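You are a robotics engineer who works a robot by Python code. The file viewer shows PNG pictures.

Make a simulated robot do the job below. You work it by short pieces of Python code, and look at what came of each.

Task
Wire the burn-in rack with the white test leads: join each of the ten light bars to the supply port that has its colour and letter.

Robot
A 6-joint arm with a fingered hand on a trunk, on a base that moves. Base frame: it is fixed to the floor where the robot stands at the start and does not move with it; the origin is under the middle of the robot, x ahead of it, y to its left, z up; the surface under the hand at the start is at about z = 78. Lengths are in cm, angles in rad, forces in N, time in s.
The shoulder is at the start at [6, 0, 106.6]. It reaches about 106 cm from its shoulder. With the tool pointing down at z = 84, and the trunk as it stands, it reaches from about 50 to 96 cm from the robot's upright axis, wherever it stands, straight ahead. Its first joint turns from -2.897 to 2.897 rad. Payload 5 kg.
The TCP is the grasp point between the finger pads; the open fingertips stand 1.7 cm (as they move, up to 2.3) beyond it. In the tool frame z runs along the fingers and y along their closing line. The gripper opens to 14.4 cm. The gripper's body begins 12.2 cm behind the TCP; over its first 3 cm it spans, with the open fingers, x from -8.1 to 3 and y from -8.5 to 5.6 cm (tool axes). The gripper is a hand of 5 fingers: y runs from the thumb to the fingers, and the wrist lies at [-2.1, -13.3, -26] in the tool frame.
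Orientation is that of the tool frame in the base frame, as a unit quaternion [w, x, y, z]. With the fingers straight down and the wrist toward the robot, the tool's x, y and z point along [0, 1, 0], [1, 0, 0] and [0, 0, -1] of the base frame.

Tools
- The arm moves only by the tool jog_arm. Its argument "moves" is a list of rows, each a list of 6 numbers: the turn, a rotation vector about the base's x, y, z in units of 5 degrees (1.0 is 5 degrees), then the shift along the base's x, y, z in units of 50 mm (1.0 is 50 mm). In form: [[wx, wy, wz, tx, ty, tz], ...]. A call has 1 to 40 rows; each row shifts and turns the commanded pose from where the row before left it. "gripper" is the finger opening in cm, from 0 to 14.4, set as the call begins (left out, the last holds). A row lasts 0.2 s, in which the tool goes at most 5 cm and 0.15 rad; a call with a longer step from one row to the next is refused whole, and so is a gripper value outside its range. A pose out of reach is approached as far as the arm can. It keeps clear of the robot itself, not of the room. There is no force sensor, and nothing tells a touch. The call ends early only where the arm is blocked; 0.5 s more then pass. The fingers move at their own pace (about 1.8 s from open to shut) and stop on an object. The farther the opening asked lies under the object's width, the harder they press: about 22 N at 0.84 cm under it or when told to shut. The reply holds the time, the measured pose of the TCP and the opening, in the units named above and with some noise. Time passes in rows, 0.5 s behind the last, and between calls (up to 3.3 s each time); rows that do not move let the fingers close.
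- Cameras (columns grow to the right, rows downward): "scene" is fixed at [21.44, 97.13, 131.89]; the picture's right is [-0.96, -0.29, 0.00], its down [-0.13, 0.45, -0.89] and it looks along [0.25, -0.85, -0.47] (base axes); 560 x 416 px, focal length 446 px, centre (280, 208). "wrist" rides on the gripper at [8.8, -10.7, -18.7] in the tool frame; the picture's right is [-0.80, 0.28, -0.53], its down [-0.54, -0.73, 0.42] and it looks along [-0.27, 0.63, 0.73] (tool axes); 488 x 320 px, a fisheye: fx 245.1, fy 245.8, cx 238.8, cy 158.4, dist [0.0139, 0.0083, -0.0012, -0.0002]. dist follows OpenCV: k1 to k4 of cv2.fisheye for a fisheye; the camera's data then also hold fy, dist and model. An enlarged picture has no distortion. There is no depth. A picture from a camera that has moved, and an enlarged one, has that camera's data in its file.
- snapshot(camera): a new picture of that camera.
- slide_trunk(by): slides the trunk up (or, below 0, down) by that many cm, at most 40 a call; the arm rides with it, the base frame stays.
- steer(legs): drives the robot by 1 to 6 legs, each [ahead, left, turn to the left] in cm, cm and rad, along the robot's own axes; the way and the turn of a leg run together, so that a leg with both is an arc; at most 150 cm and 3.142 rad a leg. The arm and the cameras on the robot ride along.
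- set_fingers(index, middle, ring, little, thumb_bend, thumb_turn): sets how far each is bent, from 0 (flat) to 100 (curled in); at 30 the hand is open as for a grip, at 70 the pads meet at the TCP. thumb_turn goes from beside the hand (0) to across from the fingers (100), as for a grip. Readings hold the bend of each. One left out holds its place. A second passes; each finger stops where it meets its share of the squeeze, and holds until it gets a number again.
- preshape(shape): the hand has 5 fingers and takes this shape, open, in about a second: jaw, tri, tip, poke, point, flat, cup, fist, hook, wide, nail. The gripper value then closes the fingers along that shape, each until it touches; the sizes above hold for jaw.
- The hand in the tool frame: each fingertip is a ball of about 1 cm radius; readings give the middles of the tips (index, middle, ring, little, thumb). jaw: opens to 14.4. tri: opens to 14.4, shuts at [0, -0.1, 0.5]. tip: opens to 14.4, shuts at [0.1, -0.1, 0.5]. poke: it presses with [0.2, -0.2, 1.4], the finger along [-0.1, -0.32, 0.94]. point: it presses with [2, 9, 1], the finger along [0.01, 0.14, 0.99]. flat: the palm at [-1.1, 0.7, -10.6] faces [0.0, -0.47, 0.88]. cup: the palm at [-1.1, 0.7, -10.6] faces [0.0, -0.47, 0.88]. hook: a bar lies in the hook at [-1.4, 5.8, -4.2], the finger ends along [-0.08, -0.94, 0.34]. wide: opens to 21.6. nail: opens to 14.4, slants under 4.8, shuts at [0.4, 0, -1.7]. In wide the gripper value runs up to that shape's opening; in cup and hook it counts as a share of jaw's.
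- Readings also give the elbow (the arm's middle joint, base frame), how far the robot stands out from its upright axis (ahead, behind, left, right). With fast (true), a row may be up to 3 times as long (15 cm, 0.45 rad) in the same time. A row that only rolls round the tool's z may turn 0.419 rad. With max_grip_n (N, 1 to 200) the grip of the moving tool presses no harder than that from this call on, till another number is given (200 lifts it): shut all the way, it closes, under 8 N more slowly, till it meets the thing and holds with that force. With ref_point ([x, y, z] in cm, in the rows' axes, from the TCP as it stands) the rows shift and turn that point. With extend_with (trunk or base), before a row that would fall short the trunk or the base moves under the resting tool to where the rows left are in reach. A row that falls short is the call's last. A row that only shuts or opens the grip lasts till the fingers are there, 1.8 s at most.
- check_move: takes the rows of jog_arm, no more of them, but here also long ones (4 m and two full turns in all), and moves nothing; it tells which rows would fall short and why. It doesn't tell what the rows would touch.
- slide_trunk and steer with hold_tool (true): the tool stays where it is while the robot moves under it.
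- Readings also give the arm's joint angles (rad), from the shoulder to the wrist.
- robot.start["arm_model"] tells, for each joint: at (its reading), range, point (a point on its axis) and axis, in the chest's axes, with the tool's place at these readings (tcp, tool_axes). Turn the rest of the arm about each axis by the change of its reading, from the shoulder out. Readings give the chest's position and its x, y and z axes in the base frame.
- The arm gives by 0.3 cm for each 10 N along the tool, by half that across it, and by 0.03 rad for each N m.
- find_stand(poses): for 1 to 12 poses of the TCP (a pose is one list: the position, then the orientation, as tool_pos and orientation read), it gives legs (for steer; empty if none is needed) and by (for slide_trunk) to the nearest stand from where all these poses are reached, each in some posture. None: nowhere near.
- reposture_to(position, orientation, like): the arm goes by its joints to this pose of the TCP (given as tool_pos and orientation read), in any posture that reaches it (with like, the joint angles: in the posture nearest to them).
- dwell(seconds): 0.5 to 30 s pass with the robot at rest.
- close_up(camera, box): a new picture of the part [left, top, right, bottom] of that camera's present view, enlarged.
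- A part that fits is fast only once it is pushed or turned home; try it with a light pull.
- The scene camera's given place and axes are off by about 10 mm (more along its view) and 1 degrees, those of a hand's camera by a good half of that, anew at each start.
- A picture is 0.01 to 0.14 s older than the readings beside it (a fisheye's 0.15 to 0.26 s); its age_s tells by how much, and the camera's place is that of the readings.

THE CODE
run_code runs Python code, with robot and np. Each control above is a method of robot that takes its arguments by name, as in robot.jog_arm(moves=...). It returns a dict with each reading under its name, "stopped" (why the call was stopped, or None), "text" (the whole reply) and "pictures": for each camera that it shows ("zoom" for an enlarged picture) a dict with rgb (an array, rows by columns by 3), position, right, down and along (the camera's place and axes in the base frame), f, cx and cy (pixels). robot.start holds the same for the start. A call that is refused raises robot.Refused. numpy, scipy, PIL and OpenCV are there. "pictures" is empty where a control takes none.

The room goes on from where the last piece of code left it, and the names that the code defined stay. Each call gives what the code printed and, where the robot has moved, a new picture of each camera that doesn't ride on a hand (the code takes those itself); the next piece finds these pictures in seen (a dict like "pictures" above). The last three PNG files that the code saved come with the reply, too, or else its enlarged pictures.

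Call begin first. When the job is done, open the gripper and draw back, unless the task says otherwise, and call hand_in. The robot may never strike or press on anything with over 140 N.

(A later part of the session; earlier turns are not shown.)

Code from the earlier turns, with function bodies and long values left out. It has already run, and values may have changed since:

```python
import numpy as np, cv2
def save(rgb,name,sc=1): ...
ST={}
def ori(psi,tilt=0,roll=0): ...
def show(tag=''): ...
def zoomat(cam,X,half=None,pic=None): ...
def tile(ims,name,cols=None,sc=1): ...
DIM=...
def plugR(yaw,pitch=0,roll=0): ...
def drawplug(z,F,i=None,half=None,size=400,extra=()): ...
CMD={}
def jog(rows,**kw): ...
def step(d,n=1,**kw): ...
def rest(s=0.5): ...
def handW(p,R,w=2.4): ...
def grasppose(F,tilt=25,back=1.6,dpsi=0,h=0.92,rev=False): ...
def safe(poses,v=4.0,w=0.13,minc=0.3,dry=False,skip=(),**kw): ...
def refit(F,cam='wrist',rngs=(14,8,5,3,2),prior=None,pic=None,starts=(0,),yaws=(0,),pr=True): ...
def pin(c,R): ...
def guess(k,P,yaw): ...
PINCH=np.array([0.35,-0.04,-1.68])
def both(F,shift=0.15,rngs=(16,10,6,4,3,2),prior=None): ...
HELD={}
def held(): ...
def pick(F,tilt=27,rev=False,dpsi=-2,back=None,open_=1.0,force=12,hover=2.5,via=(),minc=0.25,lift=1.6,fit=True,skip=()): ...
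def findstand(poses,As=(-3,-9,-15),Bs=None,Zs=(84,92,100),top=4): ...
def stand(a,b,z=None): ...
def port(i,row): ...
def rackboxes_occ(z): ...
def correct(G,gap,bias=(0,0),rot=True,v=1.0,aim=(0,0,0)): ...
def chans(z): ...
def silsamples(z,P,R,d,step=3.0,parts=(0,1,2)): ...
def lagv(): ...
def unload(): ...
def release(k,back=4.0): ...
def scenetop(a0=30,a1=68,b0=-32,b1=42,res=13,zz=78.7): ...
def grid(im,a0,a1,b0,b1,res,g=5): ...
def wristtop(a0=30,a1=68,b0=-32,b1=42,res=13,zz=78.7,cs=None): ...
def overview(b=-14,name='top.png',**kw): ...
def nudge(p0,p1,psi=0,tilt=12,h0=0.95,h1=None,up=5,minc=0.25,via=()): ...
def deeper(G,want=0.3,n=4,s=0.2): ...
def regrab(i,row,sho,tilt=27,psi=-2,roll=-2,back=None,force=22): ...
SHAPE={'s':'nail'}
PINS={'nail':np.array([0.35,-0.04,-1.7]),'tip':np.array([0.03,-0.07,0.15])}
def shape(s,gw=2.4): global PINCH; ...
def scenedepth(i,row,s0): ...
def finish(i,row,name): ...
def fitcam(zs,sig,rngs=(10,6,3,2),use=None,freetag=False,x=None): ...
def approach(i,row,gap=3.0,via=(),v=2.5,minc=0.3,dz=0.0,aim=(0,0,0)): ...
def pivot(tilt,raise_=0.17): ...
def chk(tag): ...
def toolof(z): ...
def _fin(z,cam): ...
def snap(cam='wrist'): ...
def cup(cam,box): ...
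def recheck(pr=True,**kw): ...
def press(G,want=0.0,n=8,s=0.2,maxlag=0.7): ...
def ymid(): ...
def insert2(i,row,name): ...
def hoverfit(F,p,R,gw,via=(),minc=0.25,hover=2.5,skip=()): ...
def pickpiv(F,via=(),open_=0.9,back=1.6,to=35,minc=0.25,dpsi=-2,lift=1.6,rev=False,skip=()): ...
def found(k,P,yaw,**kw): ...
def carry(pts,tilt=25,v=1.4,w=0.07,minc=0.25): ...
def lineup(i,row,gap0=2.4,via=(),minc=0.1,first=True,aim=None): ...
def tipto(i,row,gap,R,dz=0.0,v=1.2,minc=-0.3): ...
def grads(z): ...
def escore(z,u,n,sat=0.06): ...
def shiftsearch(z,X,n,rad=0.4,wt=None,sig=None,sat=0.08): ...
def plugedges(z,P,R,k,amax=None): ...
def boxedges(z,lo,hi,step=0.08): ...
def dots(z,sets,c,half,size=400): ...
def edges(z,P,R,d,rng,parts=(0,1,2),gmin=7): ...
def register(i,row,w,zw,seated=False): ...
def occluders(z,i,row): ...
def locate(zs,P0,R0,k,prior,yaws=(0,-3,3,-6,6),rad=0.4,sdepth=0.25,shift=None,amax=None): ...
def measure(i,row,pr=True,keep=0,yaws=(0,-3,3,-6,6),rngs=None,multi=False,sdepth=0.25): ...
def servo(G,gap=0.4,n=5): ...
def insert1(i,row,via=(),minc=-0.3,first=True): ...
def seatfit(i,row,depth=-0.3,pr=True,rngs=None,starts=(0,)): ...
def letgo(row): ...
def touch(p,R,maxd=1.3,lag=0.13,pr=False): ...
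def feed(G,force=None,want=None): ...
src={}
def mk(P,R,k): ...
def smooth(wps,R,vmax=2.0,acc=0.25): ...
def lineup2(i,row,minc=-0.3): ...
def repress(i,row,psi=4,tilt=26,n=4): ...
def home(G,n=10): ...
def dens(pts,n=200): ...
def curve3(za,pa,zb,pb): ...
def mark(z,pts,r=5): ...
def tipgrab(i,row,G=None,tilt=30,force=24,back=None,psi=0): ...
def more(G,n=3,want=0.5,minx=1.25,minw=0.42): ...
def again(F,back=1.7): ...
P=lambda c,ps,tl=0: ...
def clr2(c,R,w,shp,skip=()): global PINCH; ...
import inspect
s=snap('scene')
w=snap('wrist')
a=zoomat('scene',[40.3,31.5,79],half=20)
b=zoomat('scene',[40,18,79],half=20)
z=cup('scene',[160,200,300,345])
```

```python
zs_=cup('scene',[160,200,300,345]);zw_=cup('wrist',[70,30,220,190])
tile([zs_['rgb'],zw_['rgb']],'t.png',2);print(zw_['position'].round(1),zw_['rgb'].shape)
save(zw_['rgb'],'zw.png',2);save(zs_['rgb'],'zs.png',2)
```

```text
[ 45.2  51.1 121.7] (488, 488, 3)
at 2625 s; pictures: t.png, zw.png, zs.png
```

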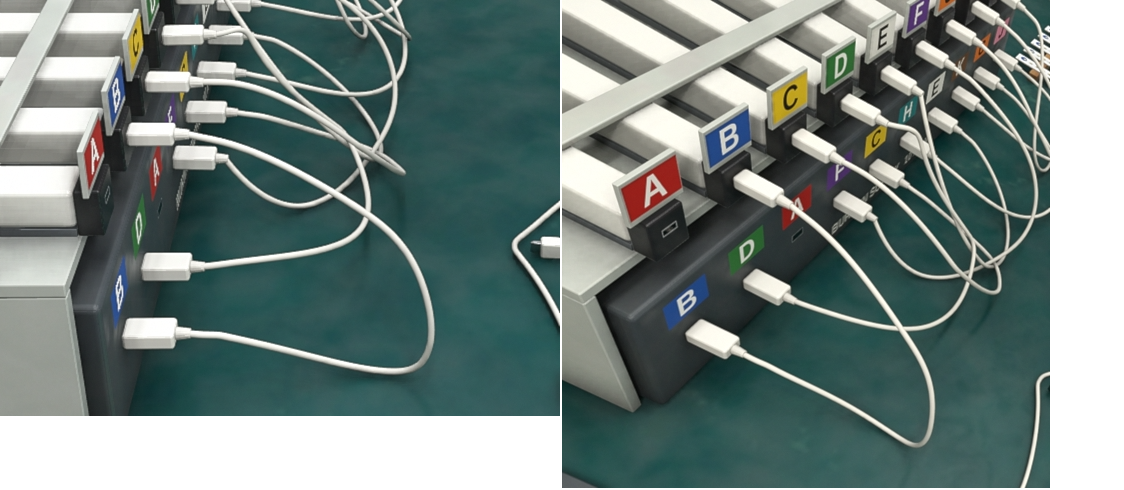

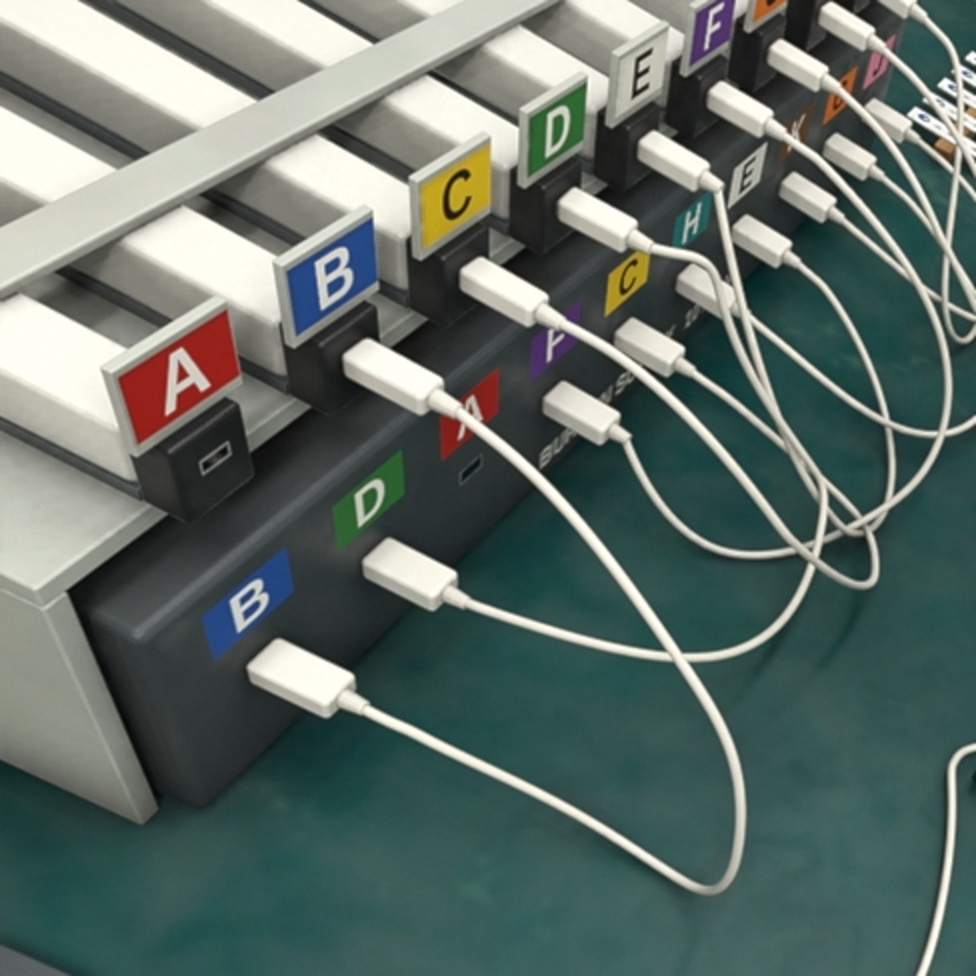

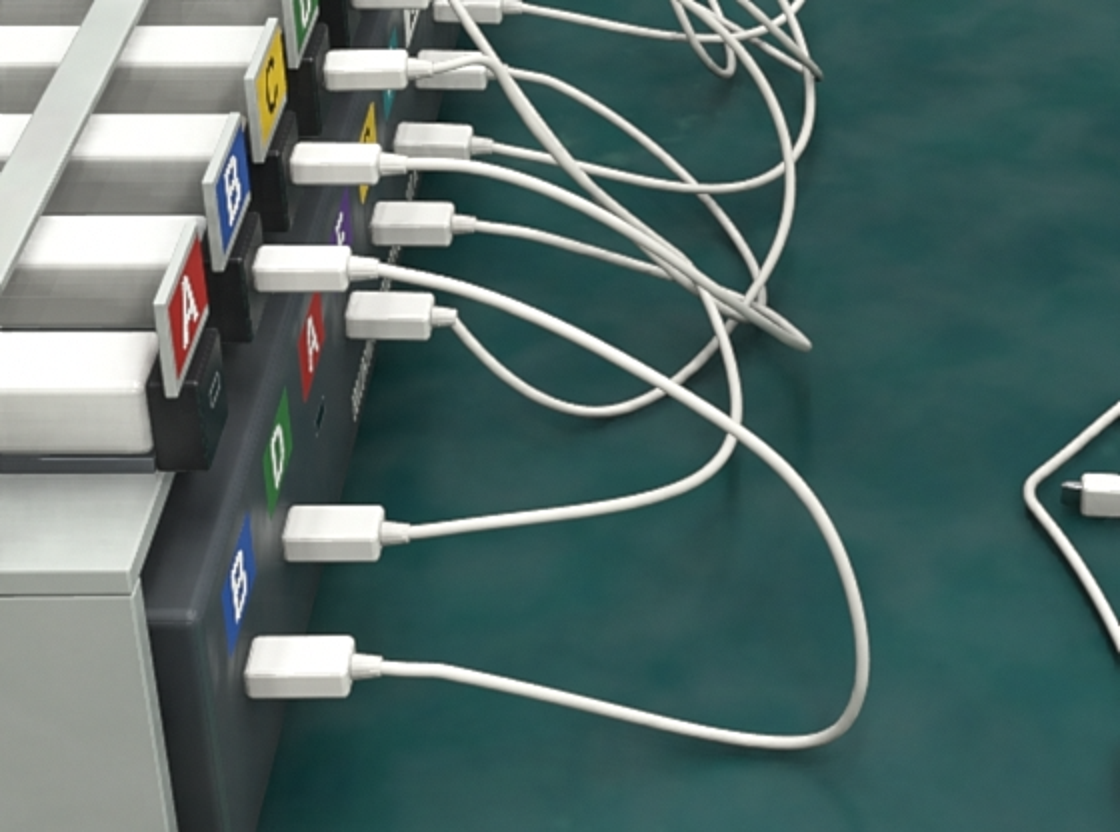

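```python
h=lambda L:[(x/2,y/2) for x,y in L]
print('B');curve3(zw_,h([(365,708),(500,775),(620,842),(705,890),(735,865),(740,790),(715,715),(660,635),(590,540),(520,465),(460,408)]),zs_,h([(380,666),(440,670),(600,708),(740,740),(815,741),(855,705),(860,620),(830,535),(780,462),(690,398),(560,330),(450,287),(378,268)]))
print('D');curve3(zw_,h([(470,603),(570,638),(660,657),(730,655),(785,620),(817,550),(822,490),(780,430),(740,355),(715,285),(690,255),(655,247)]),zs_,h([(410,532),(560,513),(660,493),(720,460),(737,400),(722,325),(690,275),(590,185),(520,105),(490,65),(460,62),(430,68)]))
print('C');curve3(zw_,h([(560,318),(640,370),(720,460),(790,540),(850,582),(872,580),(872,545),(830,495),(760,425),(692,372)]),zs_,h([(405,163),(480,172),(580,208),(680,268),(750,315),(805,347),(785,322),(720,290),(600,255),(530,232),(475,224)]))
```

```text
B
[183. 354.] [array([54.8, 39.6, 99.9])]
[217. 374.] [array([59.6, 30.9, 83. ]), array([53.7, 39.2, 98.8])]
[250. 387.] [array([57.8, 29.8, 81.4]), array([52.7, 38.4, 97.5])]
[283. 402.] [array([55.6, 28.8, 79.7]), array([51.6, 37.5, 96. ])]
[316. 426.] [array([52.7, 29. , 79. ]), array([50.2, 36.6, 93.5])]
[349. 446.] [array([49.7, 29.4, 79.2]), array([48.8, 33.8, 87.7])]
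[372. 420.] [array([49.9, 22.6, 72.8]), array([48.8, 29.3, 84.3])]
[367. 381.] [array([53.3, 14. , 65.1]), array([50.1, 28.6, 87.3])]
[352. 347.] [array([57.9,  7.2, 60.2]), array([51.9, 27.8, 89. ])]
[329. 317.] [array([63. ,  2.8, 57.8]), array([54. , 27.2, 90.1])]
[307. 286.] [array([56. , 26.5, 90.9])]
[284. 257.] [array([58.2, 25.7, 91.5])]
[257. 230.] [array([60.2, 25.3, 92.2])]
[230. 204.] []
D
[235. 302.] [array([ 53.9,  37.5, 101.7])]
[263. 312.] [array([60. , 24.6, 83.3]), array([ 53.4,  36.4, 100.3])]
[292. 321.] [array([58. , 23.9, 83.1]), array([52.9, 34.9, 98.5])]
[321. 327.] [array([56.1, 22.9, 82.6]), array([52.4, 32.5, 96. ])]
[351. 330.] [array([54.2, 21.3, 82. ]), array([52.1, 28.3, 91.4])]
[379. 321.] [array([53.1, 17.2, 79.7]), array([52.3, 20.7, 84. ])]
[400. 299.] [array([54.6,  4.6, 69.5]), array([52.4, 15.5, 81.8])]
[410. 271.] [array([ 59.7, -20.9,  48.8]), array([53.1, 12.2, 82.2])]
[410. 241.] [array([ 71.4, -66.9,  11.9]), array([54.6,  9.1, 82.6])]
[392. 217.] [array([56.3, 10.8, 85.7])]
[376. 191.] [array([58. , 11.4, 87.9])]
[366. 163.] [array([59.4, 11.1, 89.7])]
[353. 136.] [array([60.6, 11.8, 92. ])]
[328. 124.] []
C
[280. 159.] []
[304. 172.] [array([61.2, 17.9, 91.7])]
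[325. 189.] [array([59.4, 18.2, 91.5])]
[343. 209.] [array([57.7, 18.6, 91. ]), array([59.1, 15. , 87.5])]
[360. 230.] [array([56.1, 18.7, 90.1]), array([57. , 15.9, 87.4])]
[378. 251.] [array([54.6, 18.3, 88.7]), array([55. , 16.8, 87.2])]
[396. 271.] [array([53. , 17.6, 86.9]), array([52.9, 17.8, 87.2])]
[416. 288.] [array([51.3, 15.6, 84.2]), array([51.1, 17. , 85.7])]
[438. 284.] [array([50.6,  8.5, 78.8]), array([50.5,  9.7, 80. ])]
[426. 258.] [array([53. ,  6.7, 79.5]), array([52.8,  7.7, 80.4])]
[407. 240.] [array([54.8,  9.2, 82.7]), array([55.2,  7.4, 81. ])]
[388. 220.] [array([56.6, 10.7, 85. ]), array([57.6,  7. , 81.6])]
[368. 201.] [array([58.3, 11.9, 86.9]), array([59.9,  7. , 82.5])]
[346. 186.] [array([59.8, 13.5, 88.6])]
at 2625 s; pictures: none, as the robot has not moved
```

```python
F=found('A',(40.3,31.7),87,yaws=(0,-5,5))
X=port(2,'A');print(X)
pk=grasppose(F,26,back=2.1,h=0.75,dpsi=-2)
ins=[P([46,24,86],40,26),P([52,21,85.5],3,26),P(X+[-2.8,0,0.3],3,26)]
findstand([pk]+ins,As=(-3,-9,-15,-20),Bs=(0,8,16,24,32,40,48),Zs=(78,84,92),top=6)
print('ins only');findstand(ins[1:],As=(-3,-9,-15,-20),Bs=(0,8,16,24,32,40,48),Zs=(78,84,92),top=8)
for back in(1.6,1.9,2.2):
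  for psi in(0,4,8):
    print(back,psi,[(ro,clr2(X+[-0.54-back,0,0.25],ori(psi,26,ro),1.5,'nail')) for ro in(-4,0)])
```

```text
A scene [40.32 32.29 78.95] [85.7  0.   0. ] inl [118] [178] [0.74]
[65.418 19.512 83.492]
  stand -20 48 78 [0.58 0.76 0.64]
  stand -15 48 78 [0.56 0.63 0.63]
  stand -20 40 78 [0.56 0.63 0.61]
  stand -20 32 78 [0.55 0.54 0.57]
  stand -15 40 78 [0.55 0.5  0.62]
  stand -9 48 78 [0.55 0.5  0.62]
ins only
  stand -15 8 78 [0.58 1.05 1.6 ]
  stand -9 0 78 [0.58 1.03 1.73]
  stand -20 24 78 [0.58 1.02 1.34]
  stand -15 0 84 [0.58 1.01 1.64]
  stand -20 48 78 [0.58 1.   0.99]
  stand -20 40 78 [0.58 1.   1.09]
  stand -20 16 78 [0.58 1.   1.48]
  stand -20 16 84 [0.58 0.99 1.36]
1.6 0 [(-4, {'A3': 0.43, 'A1': -0.68, 'C3': 0.75, 'C1': 0.83}), (0, {'A3': 0.16, 'A1': -0.32, 'C3': 0.8, 'C1': 0.63})]
1.6 4 [(-4, {'A3': 0.41, 'A1': -0.68, 'C3': 0.43, 'C1': 1.15}), (0, {'A3': 0.15, 'A1': -0.31, 'C3': 0.5, 'C1': 0.95})]
1.6 8 [(-4, {'rack': 1.1, 'A3': 0.41, 'A1': -0.68, 'C3': 0.11}), (0, {'rack': 1.08, 'A3': 0.15, 'A1': -0.31, 'C3': 0.15})]
1.9 0 [(-4, {'A3': 0.43, 'A1': -0.68, 'C3': 1.02, 'C1': 1.08}), (0, {'A3': 0.16, 'A1': -0.32, 'C3': 1.06, 'C1': 0.9})]
1.9 4 [(-4, {'A3': 0.41, 'A1': -0.68, 'C3': 0.69}), (0, {'A3': 0.15, 'A1': -0.31, 'C3': 0.75})]
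1.9 8 [(-4, {'A3': 0.41, 'A1': -0.6, 'C3': 0.36}), (0, {'A3': 0.15, 'A1': -0.26, 'C3': 0.45})]
2.2 0 [(-4, {'A3': 0.43, 'A1': -0.68}), (0, {'A3': 0.16, 'A1': -0.32, 'C1': 1.18})]
2.2 4 [(-4, {'A3': 0.41, 'A1': -0.63, 'C3': 0.96}), (0, {'A3': 0.15, 'A1': -0.29, 'C3': 1.01})]
2.2 8 [(-4, {'A3': 0.41, 'A1': -0.42, 'C3': 0.63}), (0, {'A3': 0.15, 'A1': -0.16, 'C3': 0.7})]
at 2625 s; pictures: 6521_zoom.png
```

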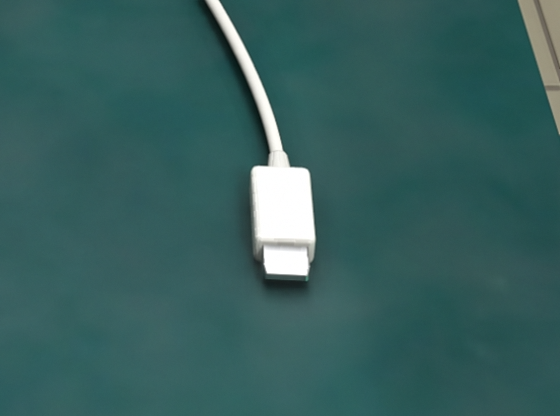

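```python
def nbclr(c,R,w,shp='nail',lst=(('A',1),('A',3),('C',1),('C',2),('C',3))):
    global PINCH
    s0,P0=SHAPE['s'],PINCH;SHAPE['s']=shp;PINCH=PINS[shp].copy()
    try:
        C,r=handW(pin(c,R),R,w);out={}
        for row,i in lst:
            Xn=port(i,row);L,Wd,H=DIM[row][:3];lo=Xn+[-L+0.12,-Wd/2+0.12,-H/2+0.12];hi=Xn+[0,Wd/2-0.12,H/2-0.12]
            d=np.linalg.norm(np.maximum(0,np.maximum(lo-C,C-hi)),axis=1)-r-0.12
            q=C-Xn;t=np.clip(q[:,0],-L-0.8,-L);d2=np.linalg.norm(q-np.c_[t,0*t,0*t],axis=1)-r-0.32
            out[row+str(i)]=round(float(min(d.min(),d2.min())),2)
        return out
    finally: SHAPE['s'],PINCH=s0,P0
for back in(1.8,2.1):
  for pit in(0,-4):
    for psi in(0,4):
      c=X+[0.36,0,0]+plugR(psi+0,pit)@[-0.9-back,0,0.22]
      print(back,pit,psi,c.round(2),[(ro,list(nbclr(c,ori(psi,26+pit,ro),1.5).values())) for ro in(0,2,4)])
```

```text
1.8 0 0 [63.08 19.51 83.71] [(0, [-0.3, 0.19, 0.9, 2.25, 1.18]), (2, [-0.13, 0.07, 0.87, 2.39, 1.13]), (4, [0.03, -0.04, 0.87, 2.51, 1.13])]
1.8 0 4 [63.08 19.32 83.71] [(0, [-0.14, 0.05, 1.3, 2.38, 0.73]), (2, [0.02, -0.09, 1.28, 2.5, 0.71]), (4, [0.18, -0.21, 1.3, 2.61, 0.74])]
1.8 -4 0 [63.1  19.51 83.9 ] [(0, [-0.1, 0.34, 0.24, 1.84, 0.57]), (2, [0.05, 0.21, 0.22, 1.99, 0.48]), (4, [0.21, 0.09, 0.25, 2.11, 0.44])]
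1.8 -4 4 [63.11 19.32 83.9 ] [(0, [0.01, 0.22, 0.65, 1.97, 0.1]), (2, [0.18, 0.08, 0.66, 2.1, 0.03]), (4, [0.36, -0.05, 0.7, 2.19, 0.03])]
2.1 0 0 [62.78 19.51 83.71] [(0, [-0.18, 0.24, 1.15, 2.51, 1.41]), (2, [-0.04, 0.13, 1.12, 2.65, 1.4]), (4, [0.1, 0.02, 1.12, 2.77, 1.4])]
2.1 0 4 [62.79 19.3  83.71] [(0, [0.04, 0.04, 1.56, 2.63, 0.99]), (2, [0.18, -0.1, 1.54, 2.76, 0.97]), (4, [0.33, -0.22, 1.56, 2.82, 1.0])]
2.1 -4 0 [62.8  19.51 83.92] [(0, [-0.02, 0.39, 0.48, 2.08, 0.78]), (2, [0.13, 0.26, 0.47, 2.22, 0.73]), (4, [0.28, 0.14, 0.5, 2.35, 0.7])]
2.1 -4 4 [62.81 19.3  83.92] [(0, [0.17, 0.23, 0.9, 2.2, 0.35]), (2, [0.33, 0.09, 0.91, 2.34, 0.28]), (4, [0.49, -0.05, 0.95, 2.38, 0.28])]
at 2625 s; pictures: none, as the robot has not moved
```

```python
stand(-18,40,80)
p,R=pk
via=[P([40.5,32,95],45,18)]
print(safe(via+[(p+[0,0,2.5],R)],dry=True))
safe(via+[(p+[0,0,2.5],R)],gripper=2.5);rest()
F=refit(F,starts=(-0.5,0,0.5),rngs=(24,14,8,5,3,2));show()
save(drawplug(F['z'],F,half=4),'t.png');save(snap('wrist')['rgb'],'w.png')
```

```text
chest [-18.1  40.2  79.9]
 t 2629.3 p [ 39.82  40.01 101.22] ang [-0.1 10.1 -0.2] w 2.48 J [-0.28  0.1   1.27 -1.45  2.19  1.  ] stop None
((3.78, 'table'), 0.58, np.float64(0.81))
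A wrist [40.79 32.13 78.95] [85.9 -0.   0. ] inl [135] [213] [0.35]
 t 2633.6 p [40.3  30.62 80.07] ang [83.8 26.   0.2] w 2.48 J [ 0.51  0.01  1.96  0.58  0.99 -0.99] stop None
at 2634 s; pictures: scene, t.png, w.png
```

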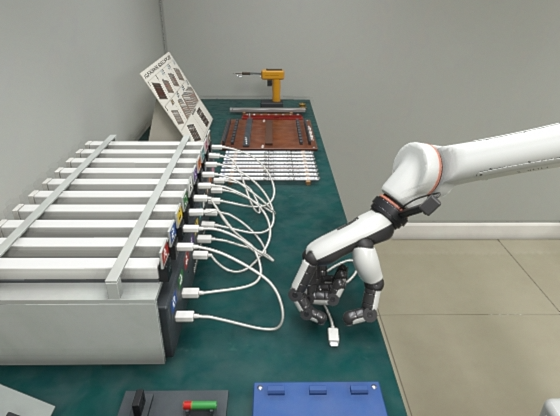

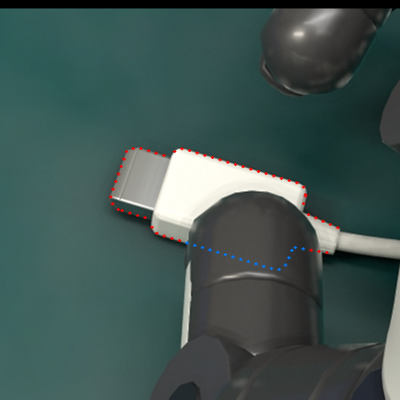

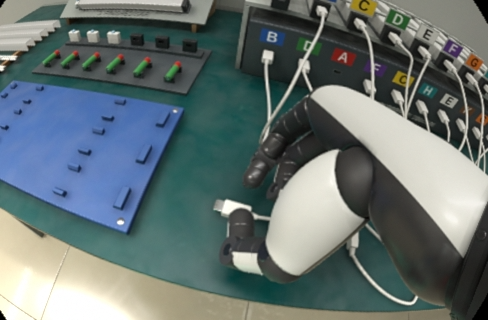

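```python
G=pick(F,tilt=26,dpsi=-2,open_=0.9,back=2.05)
tile([drawplug(G['z'],G,half=3.5),zoomat('scene',G['P']+G['R']@[-1,0,0],half=22)['rgb']],'t.png',2);show()
```

```text
A wrist [40.64 32.14 78.95] [85.9 -0.   0. ] inl [119] [215] [0.4]
touch (h,lag) [(0.71, -0.03), (0.69, 0.06), (0.73, 0.21)]
in hand [ 2.02  0.12 -0.23] [  3.4 -24.9   0.8] inl [145] w 1.02
 t 2643.2 p [40.56 30.47 78.97] ang [83.8 26.1  0.1] w 1.02 J [ 0.51  0.03  1.98  0.6   0.96 -1.01] stop None
at 2643 s; pictures: scene, t.png
```

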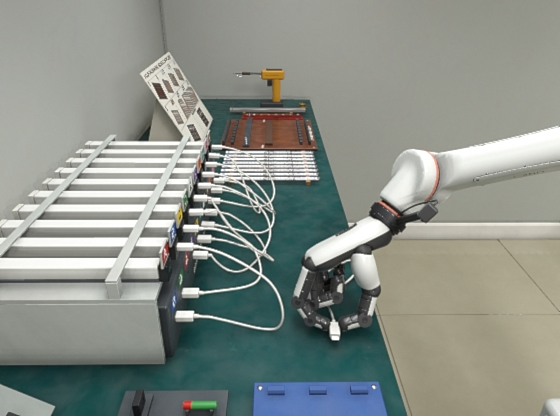

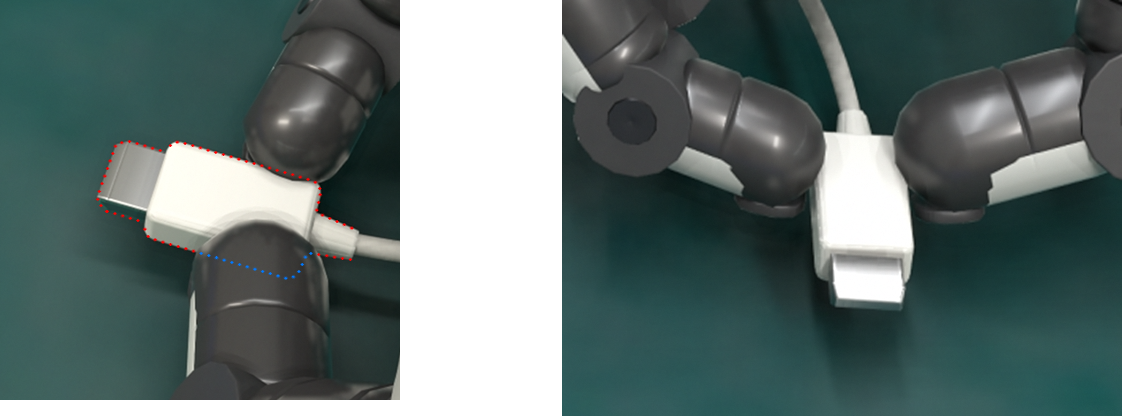

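```python
G=carry([((40.8,29,83.5),78),((42.5,25,85),50),((45.5,22,85),20)],tilt=25,v=1.4,w=0.07)
save(scenetop(28,68,-5,46,15),'top.png');save(snap('wrist')['rgb'],'w.png');show()
```

```text
in hand [ 2.01  0.07 -0.41] [  4.8 -24.9   0.7] inl [168] w 0.91
 t 2647.9 p [45.97 22.17 83.29] ang [20.4 25.   0. ] w 0.91 J [ 0.24 -0.04  1.94 -0.75  0.72  1.3 ] stop None
at 2648 s; pictures: scene, top.png, w.png
```

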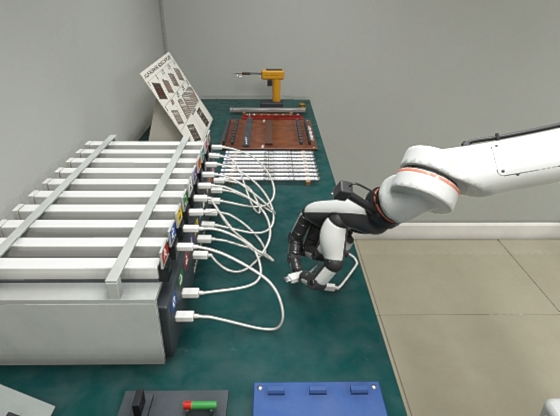

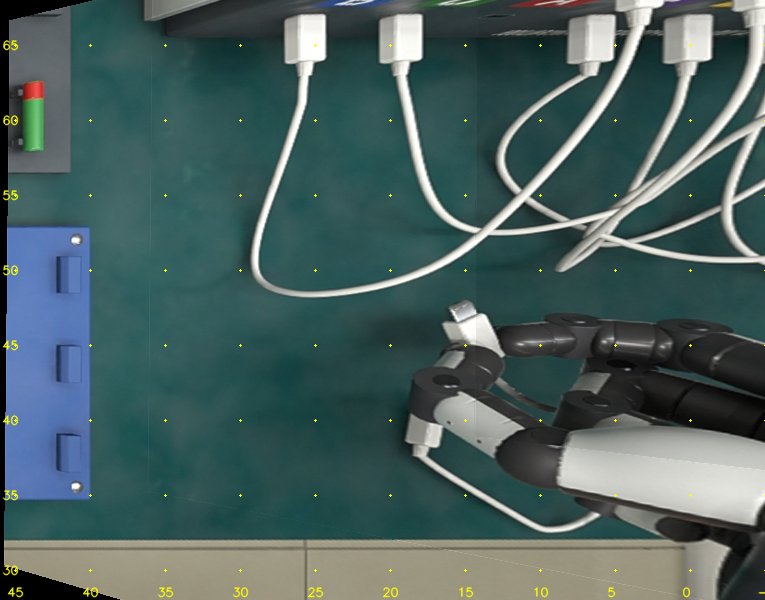

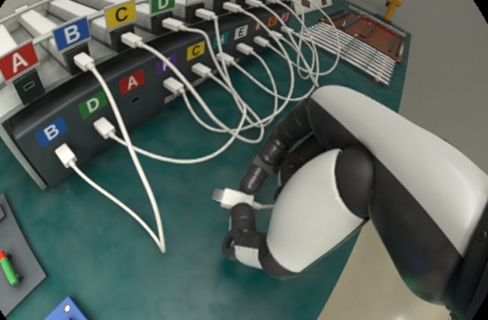

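```python
G=recheck(rngs=(16,10,6,4,2));rest(2);G=recheck(rngs=(16,10,6,4,2))
tile([drawplug(G['z'],G,half=3.5),zoomat('scene',G['P']+G['R']@[-1,0,0],half=22)['rgb']],'t.png',2);show()
```

```text
in hand [ 2.01  0.06 -0.42] [  4.9 -24.8   0.7] inl [168] w 0.91
in hand [ 2.01  0.07 -0.41] [  5.4 -24.8   1. ] inl [167] w 0.91
 t 2649.9 p [45.94 22.11 83.25] ang [20.  25.   0.1] w 0.91 J [ 0.23 -0.04  1.94 -0.76  0.72  1.31] stop None
at 2650 s; pictures: scene, t.png
```

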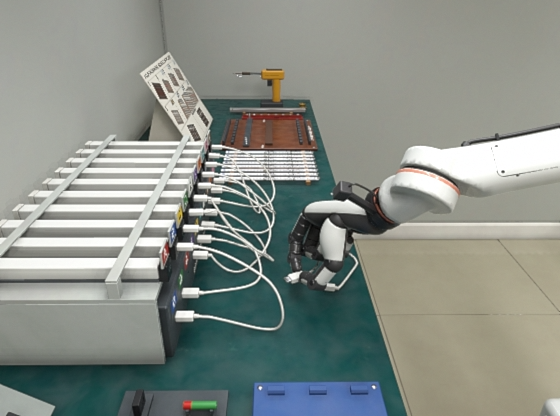

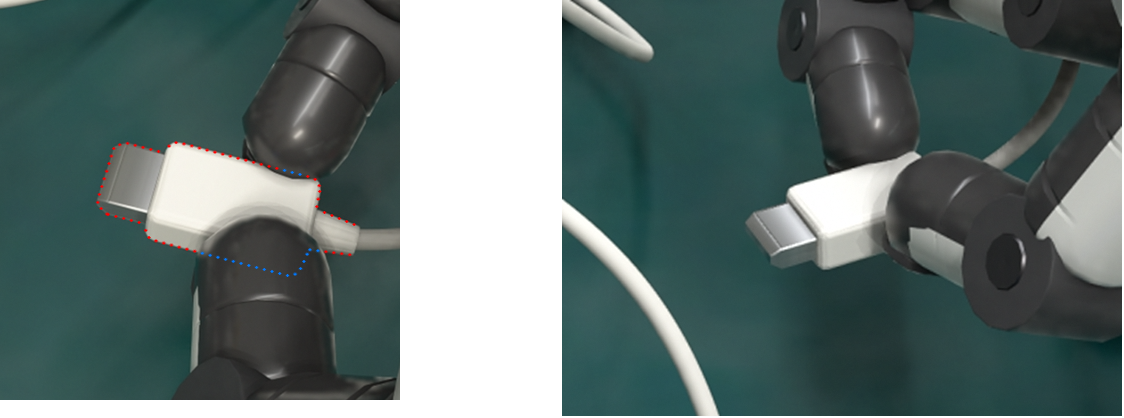

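```python
G=carry([((49,21.8,85),8),((53,21.3,85),0)],tilt=25,v=1.0,w=0.06)
z=cup('scene',[160,200,360,345]);save(z['rgb'],'z.png',1.5);save(snap('wrist')['rgb'],'w.png',2);show()
```

```text
in hand [ 2.04  0.02 -0.83] [  2.2 -25.1   0.8] inl [117] w 0.7
 t 2652.6 p [53.5  21.33 83.28] ang [-0.  25.2  0. ] w 0.7 J [ 0.1   0.24  1.6  -1.06  1.11  1.66] stop None
at 2653 s; pictures: scene, z.png, w.png
```

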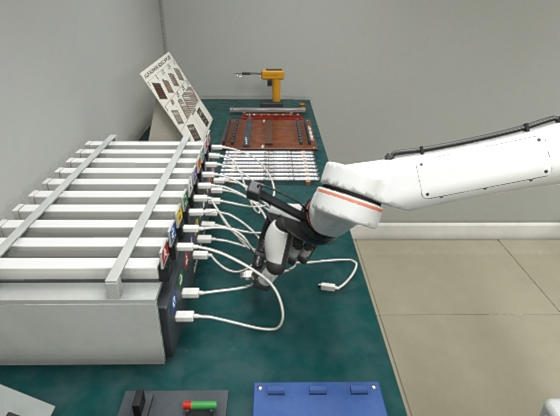

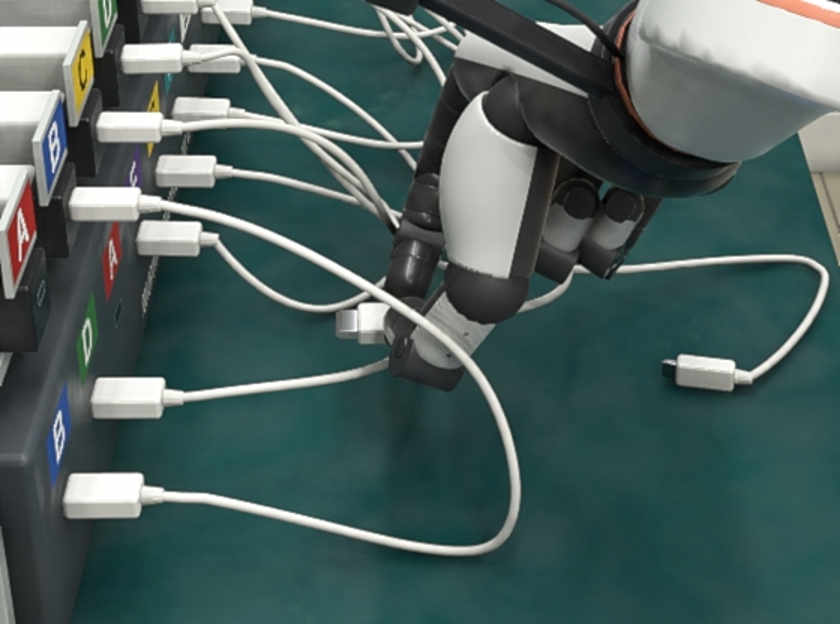

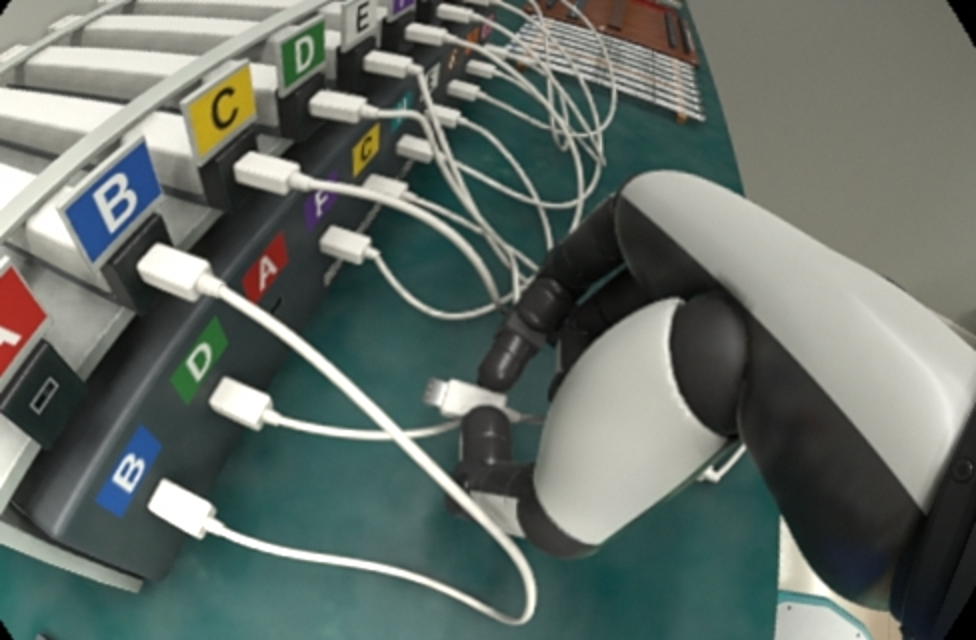

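```python
G2=both(held())
tile([drawplug(G2['zs'][0],G2,half=3.5),G2['zs'][0]['rgb'],G2['zs'][1]['rgb']],'t.png',3);show()
```

```text
[55.07 21.64 84.39] [  2.3   0.4 -12. ] inl [149, 99] [236, 210] [0.57, 0.42] sh [ 0.07  0.01 -0.07  0.02] hand [ 2.02  0.27 -0.58] [  2.6 -24.8 -10.9]
 t 2652.6 p [53.5  21.33 83.28] ang [-0.  25.2  0. ] w 0.7 J [ 0.1   0.24  1.6  -1.06  1.11  1.66] stop None
at 2653 s; pictures: t.png
```

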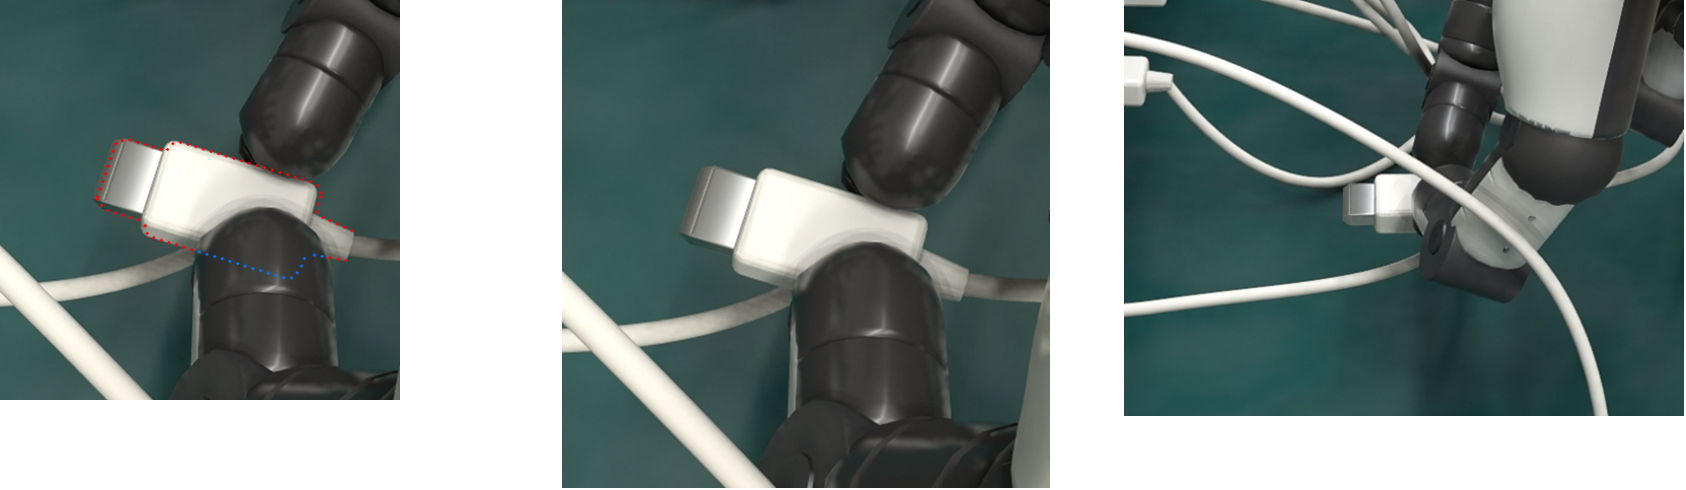

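```python
HELD['H']=G2['H'];HELD['R0']=G2['H'][1].copy()
R=CMD['R']
safe([(pin([49,21.3,84.7],R),R),(pin([47,21.3,82.5],R),R),(pin([46.5,21.3,80.6],R),R)],v=0.9);rest()
show();G2=both(held())
z=cup('scene',[200,200,380,345]);tile([G2['zs'][0]['rgb'],z['rgb']],'t.png',2)
```

```text
t 2655.8 p [46.98 21.22 79.01] ang [ 0.2 24.9 -0.1] w 0.7 J [ 0.12  0.1   1.89 -1.1   0.98  1.81] stop None
[48.5  21.56 80.06] [  2.6   0.1 -11.9] inl [144, 78] [236, 206] [0.61, 0.64] sh [ 0.02  0.04 -0.03 -0.02] hand [ 2.02  0.28 -0.56] [  2.8 -24.6 -10.8]
at 2656 s; pictures: scene, t.png
```

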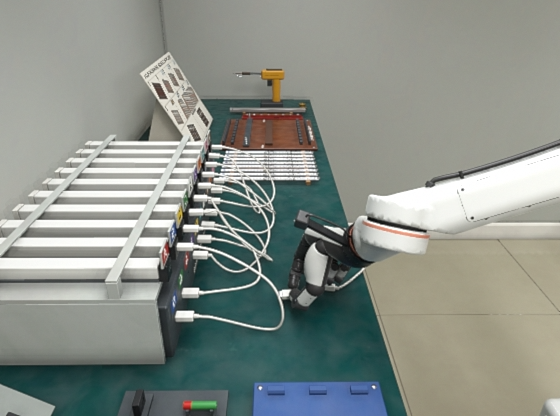

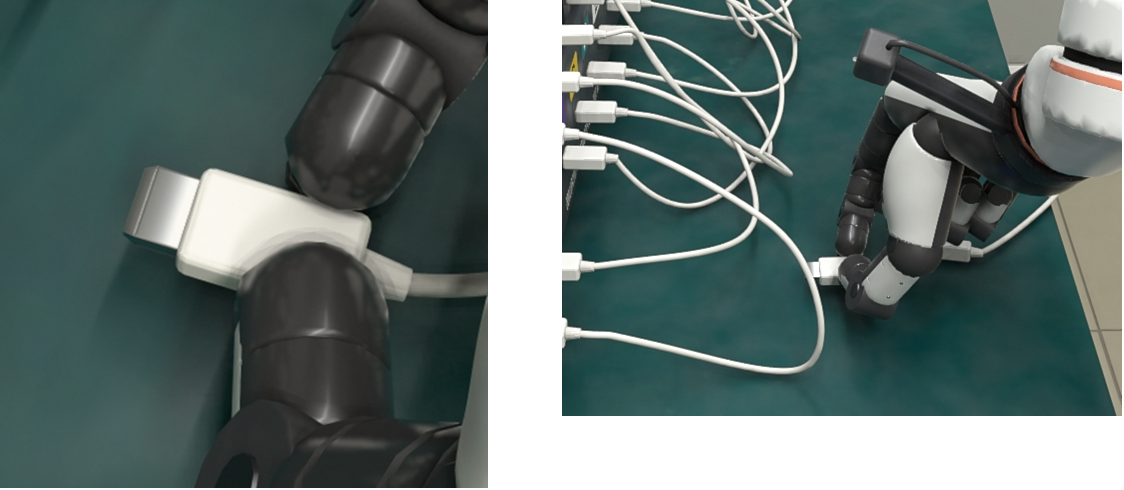

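```python
step([0,0,-1.15],4);rest();print(lagv().round(2))
jog([[0]*6]*2,gripper=2.5);step([0,0,1.2],2);step([0,0,1.3],2);HELD.clear();rest()
F=refit(guess('A',(48.5,21.5),5),starts=(-0.5,0,0.5),yaws=(0,-10,10,20),rngs=(24,14,8,5,3,2))
z=cup('scene',[200,200,380,345]);tile([drawplug(F['z'],F,half=4),z['rgb']],'t.png',2);save(snap('wrist')['rgb'],'w.png',2)
```

```text
[-0.05 -0.01  0.2 ]
A wrist [48.4  22.78 78.95] [45.7  0.   0. ] inl [105] [209] [0.69]
at 2661 s; pictures: scene, t.png, w.png
```

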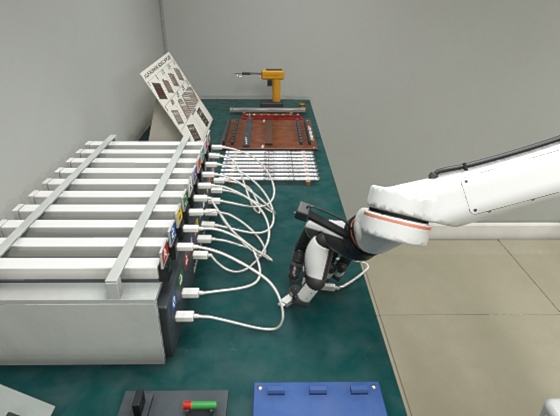

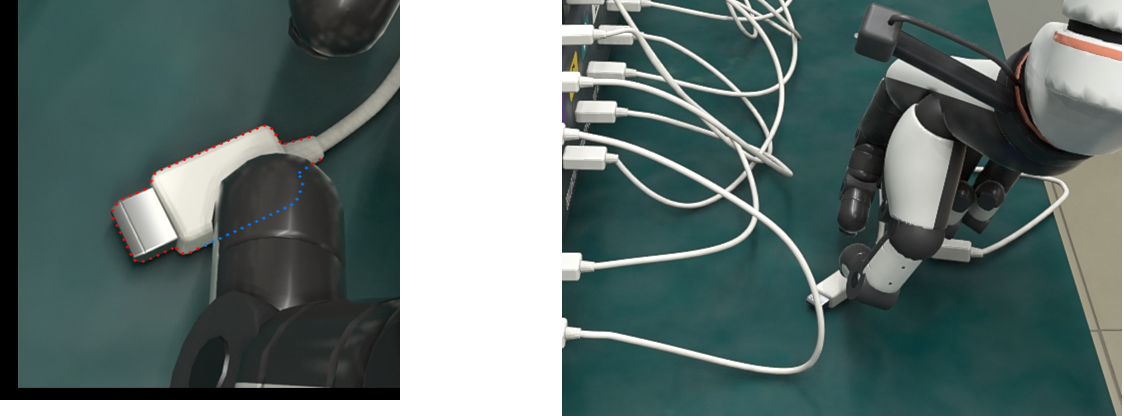

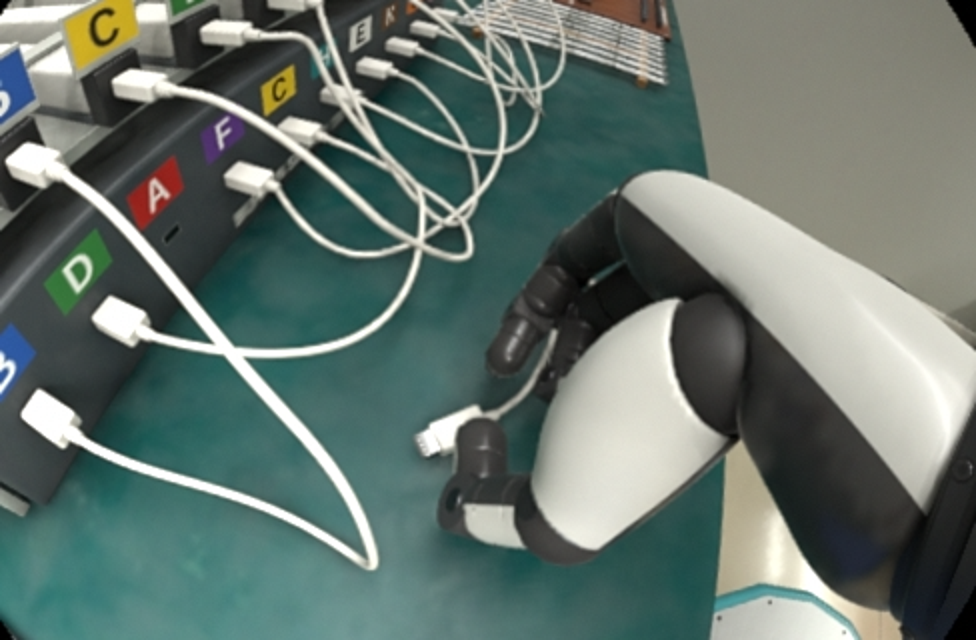

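```python
safe([P([44,21.3,88],0,25),P([40,24,102],0,20)],v=2.5);rest()
save(scenetop(28,68,-8,40,16),'top.png');show()
```

```text
t 2664.3 p [ 40.23  23.85 100.34] ang [-0.1 19.9  0. ] w 2.57 J [ 0.07 -0.07  1.53 -1.12  1.6   1.18] stop None
at 2664 s; pictures: scene, top.png
```

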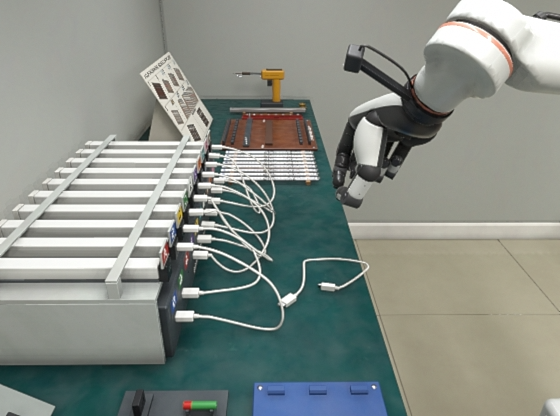

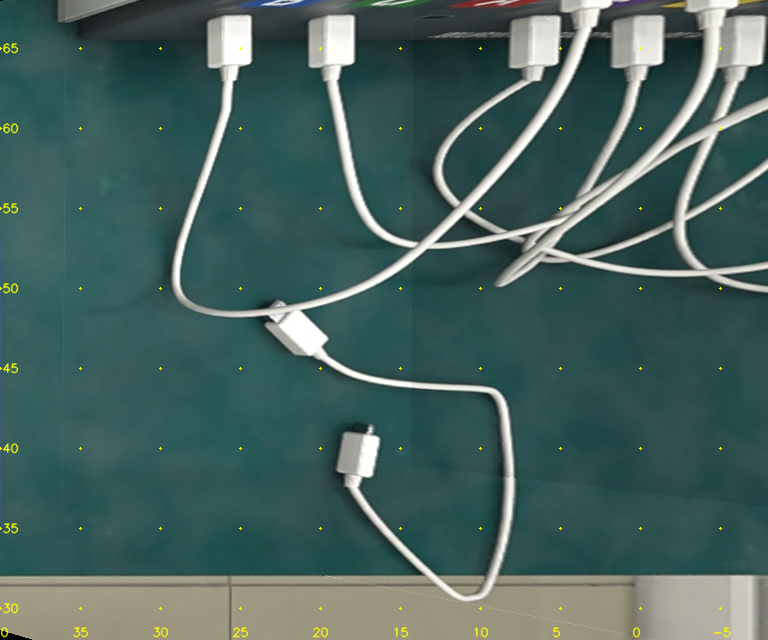

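```python
G=pick(F,tilt=26,dpsi=-2,open_=0.9,back=1.95,via=[P([44,23,88],35,26)],lift=0.6)
z=cup('scene',[200,200,380,345]);tile([drawplug(G['z'],G,half=3.5),z['rgb']],'t.png',2);show()
```

```text
A wrist [48.48 22.75 78.95] [45.7 -0.   0. ] inl [137] [215] [0.25]
touch (h,lag) [(0.7, 0.07), (0.7, 0.18), (0.68, 0.27)]
in hand [ 1.92  0.18 -0.22] [  4.9 -25.5   1.5] inl [146] w 1.02
 t 2675.2 p [47.5  21.63 77.7 ] ang [43.6 26.  -0.2] w 1.02 J [0.42 0.06 1.97 0.18 0.41 0.22] stop None
at 2675 s; pictures: scene, t.png
```

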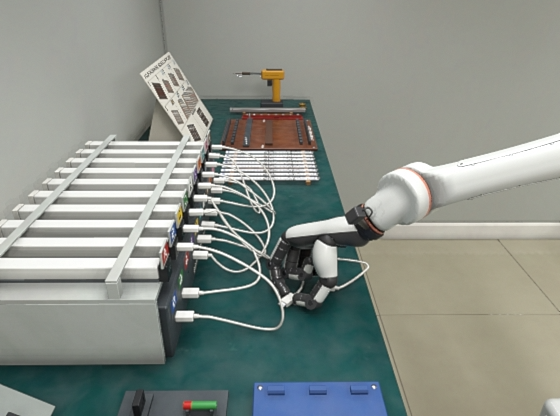

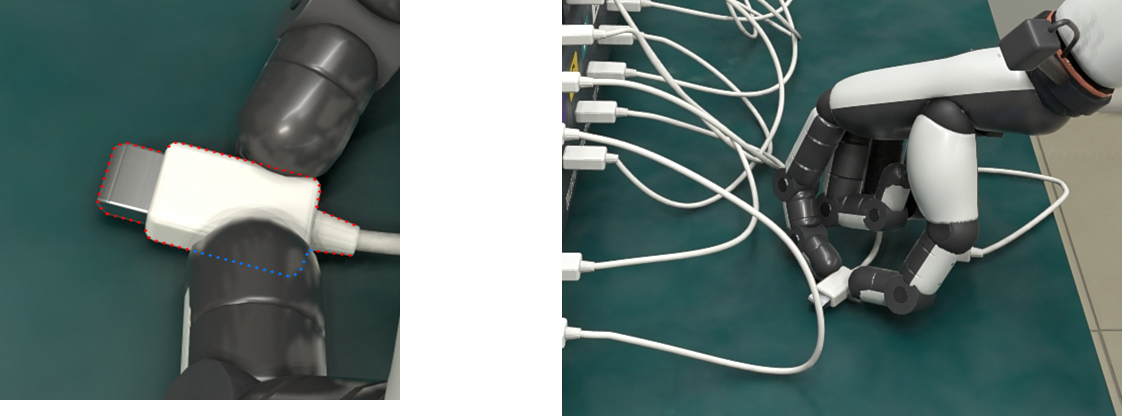

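```python
G=carry([((47.2,21.2,81),43.7),((47.2,21.2,81.2),22)],tilt=26,v=0.7,w=0.035)
G=carry([((47.2,21.2,81.2),-3)],tilt=26,v=0.7,w=0.035)
G2=both(held())
z=cup('scene',[200,200,380,345]);tile([drawplug(G['z'],G,half=3.5),z['rgb']],'t.png',2);show()
```

```text
in hand [ 1.9   0.17 -0.35] [  5.2 -25.5   1.6] inl [147] w 0.93
in hand [ 1.91  0.18 -0.31] [  5.7 -25.5   1.9] inl [146] w 0.94
[49.09 21.43 81.04] [ 2.6  0.9 -2.2] inl [145, 94] [240, 201] [0.44, 0.59] sh [ 0.01  0.05 -0.02 -0.04] hand [ 1.91  0.22 -0.25] [  6.2 -24.8   0.4]
 t 2682.3 p [47.81 21.05 79.5 ] ang [-3.  25.8  0.1] w 0.94 J [ 0.11  0.12  1.85 -1.12  1.03  1.85] stop None
at 2682 s; pictures: scene, t.png
```

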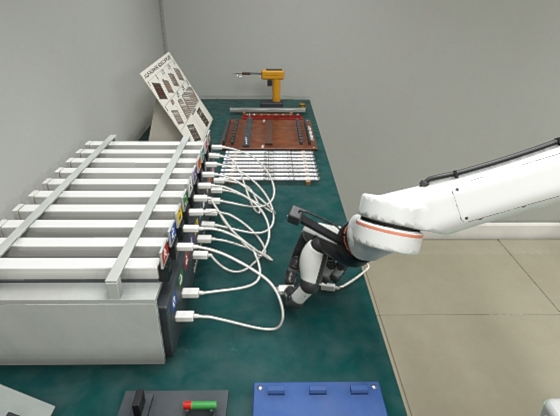

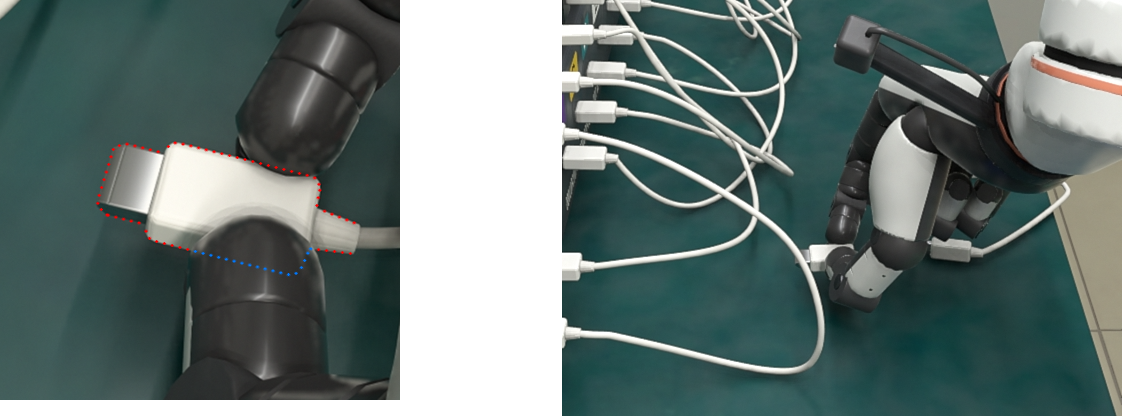

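```python
HELD['H']=G2['H'];HELD['R0']=G2['H'][1].copy()
R=ori(-3,25,2)
safe([(pin([47.5,21.4,85],R),R),(pin([53,21.3,85],R),R)],v=0.7,w=0.035);rest();G=recheck(rngs=(16,10,6,4,2))
if ST['r']['grip_width']>0.85:
    safe([(pin([57,20.6,84.8],R),R)],v=0.6);rest();G=recheck(rngs=(16,10,6,4,2))
z=cup('scene',[160,200,330,335]);save(z['rgb'],'z.png',1.5);save(snap('wrist')['rgb'],'w.png',2);show()
```

```text
in hand [ 1.9   0.19 -0.32] [  6.1 -24.6  -0.1] inl [164] w 0.94
in hand [ 1.9   0.19 -0.32] [  5.8 -24.8   0.2] inl [154] w 0.94
 t 2688.4 p [57.58 20.47 83.02] ang [-3.1 25.   1.7] w 0.94 J [ 0.11  0.38  1.41 -1.04  1.2   1.62] stop None
at 2688 s; pictures: scene, z.png, w.png
```

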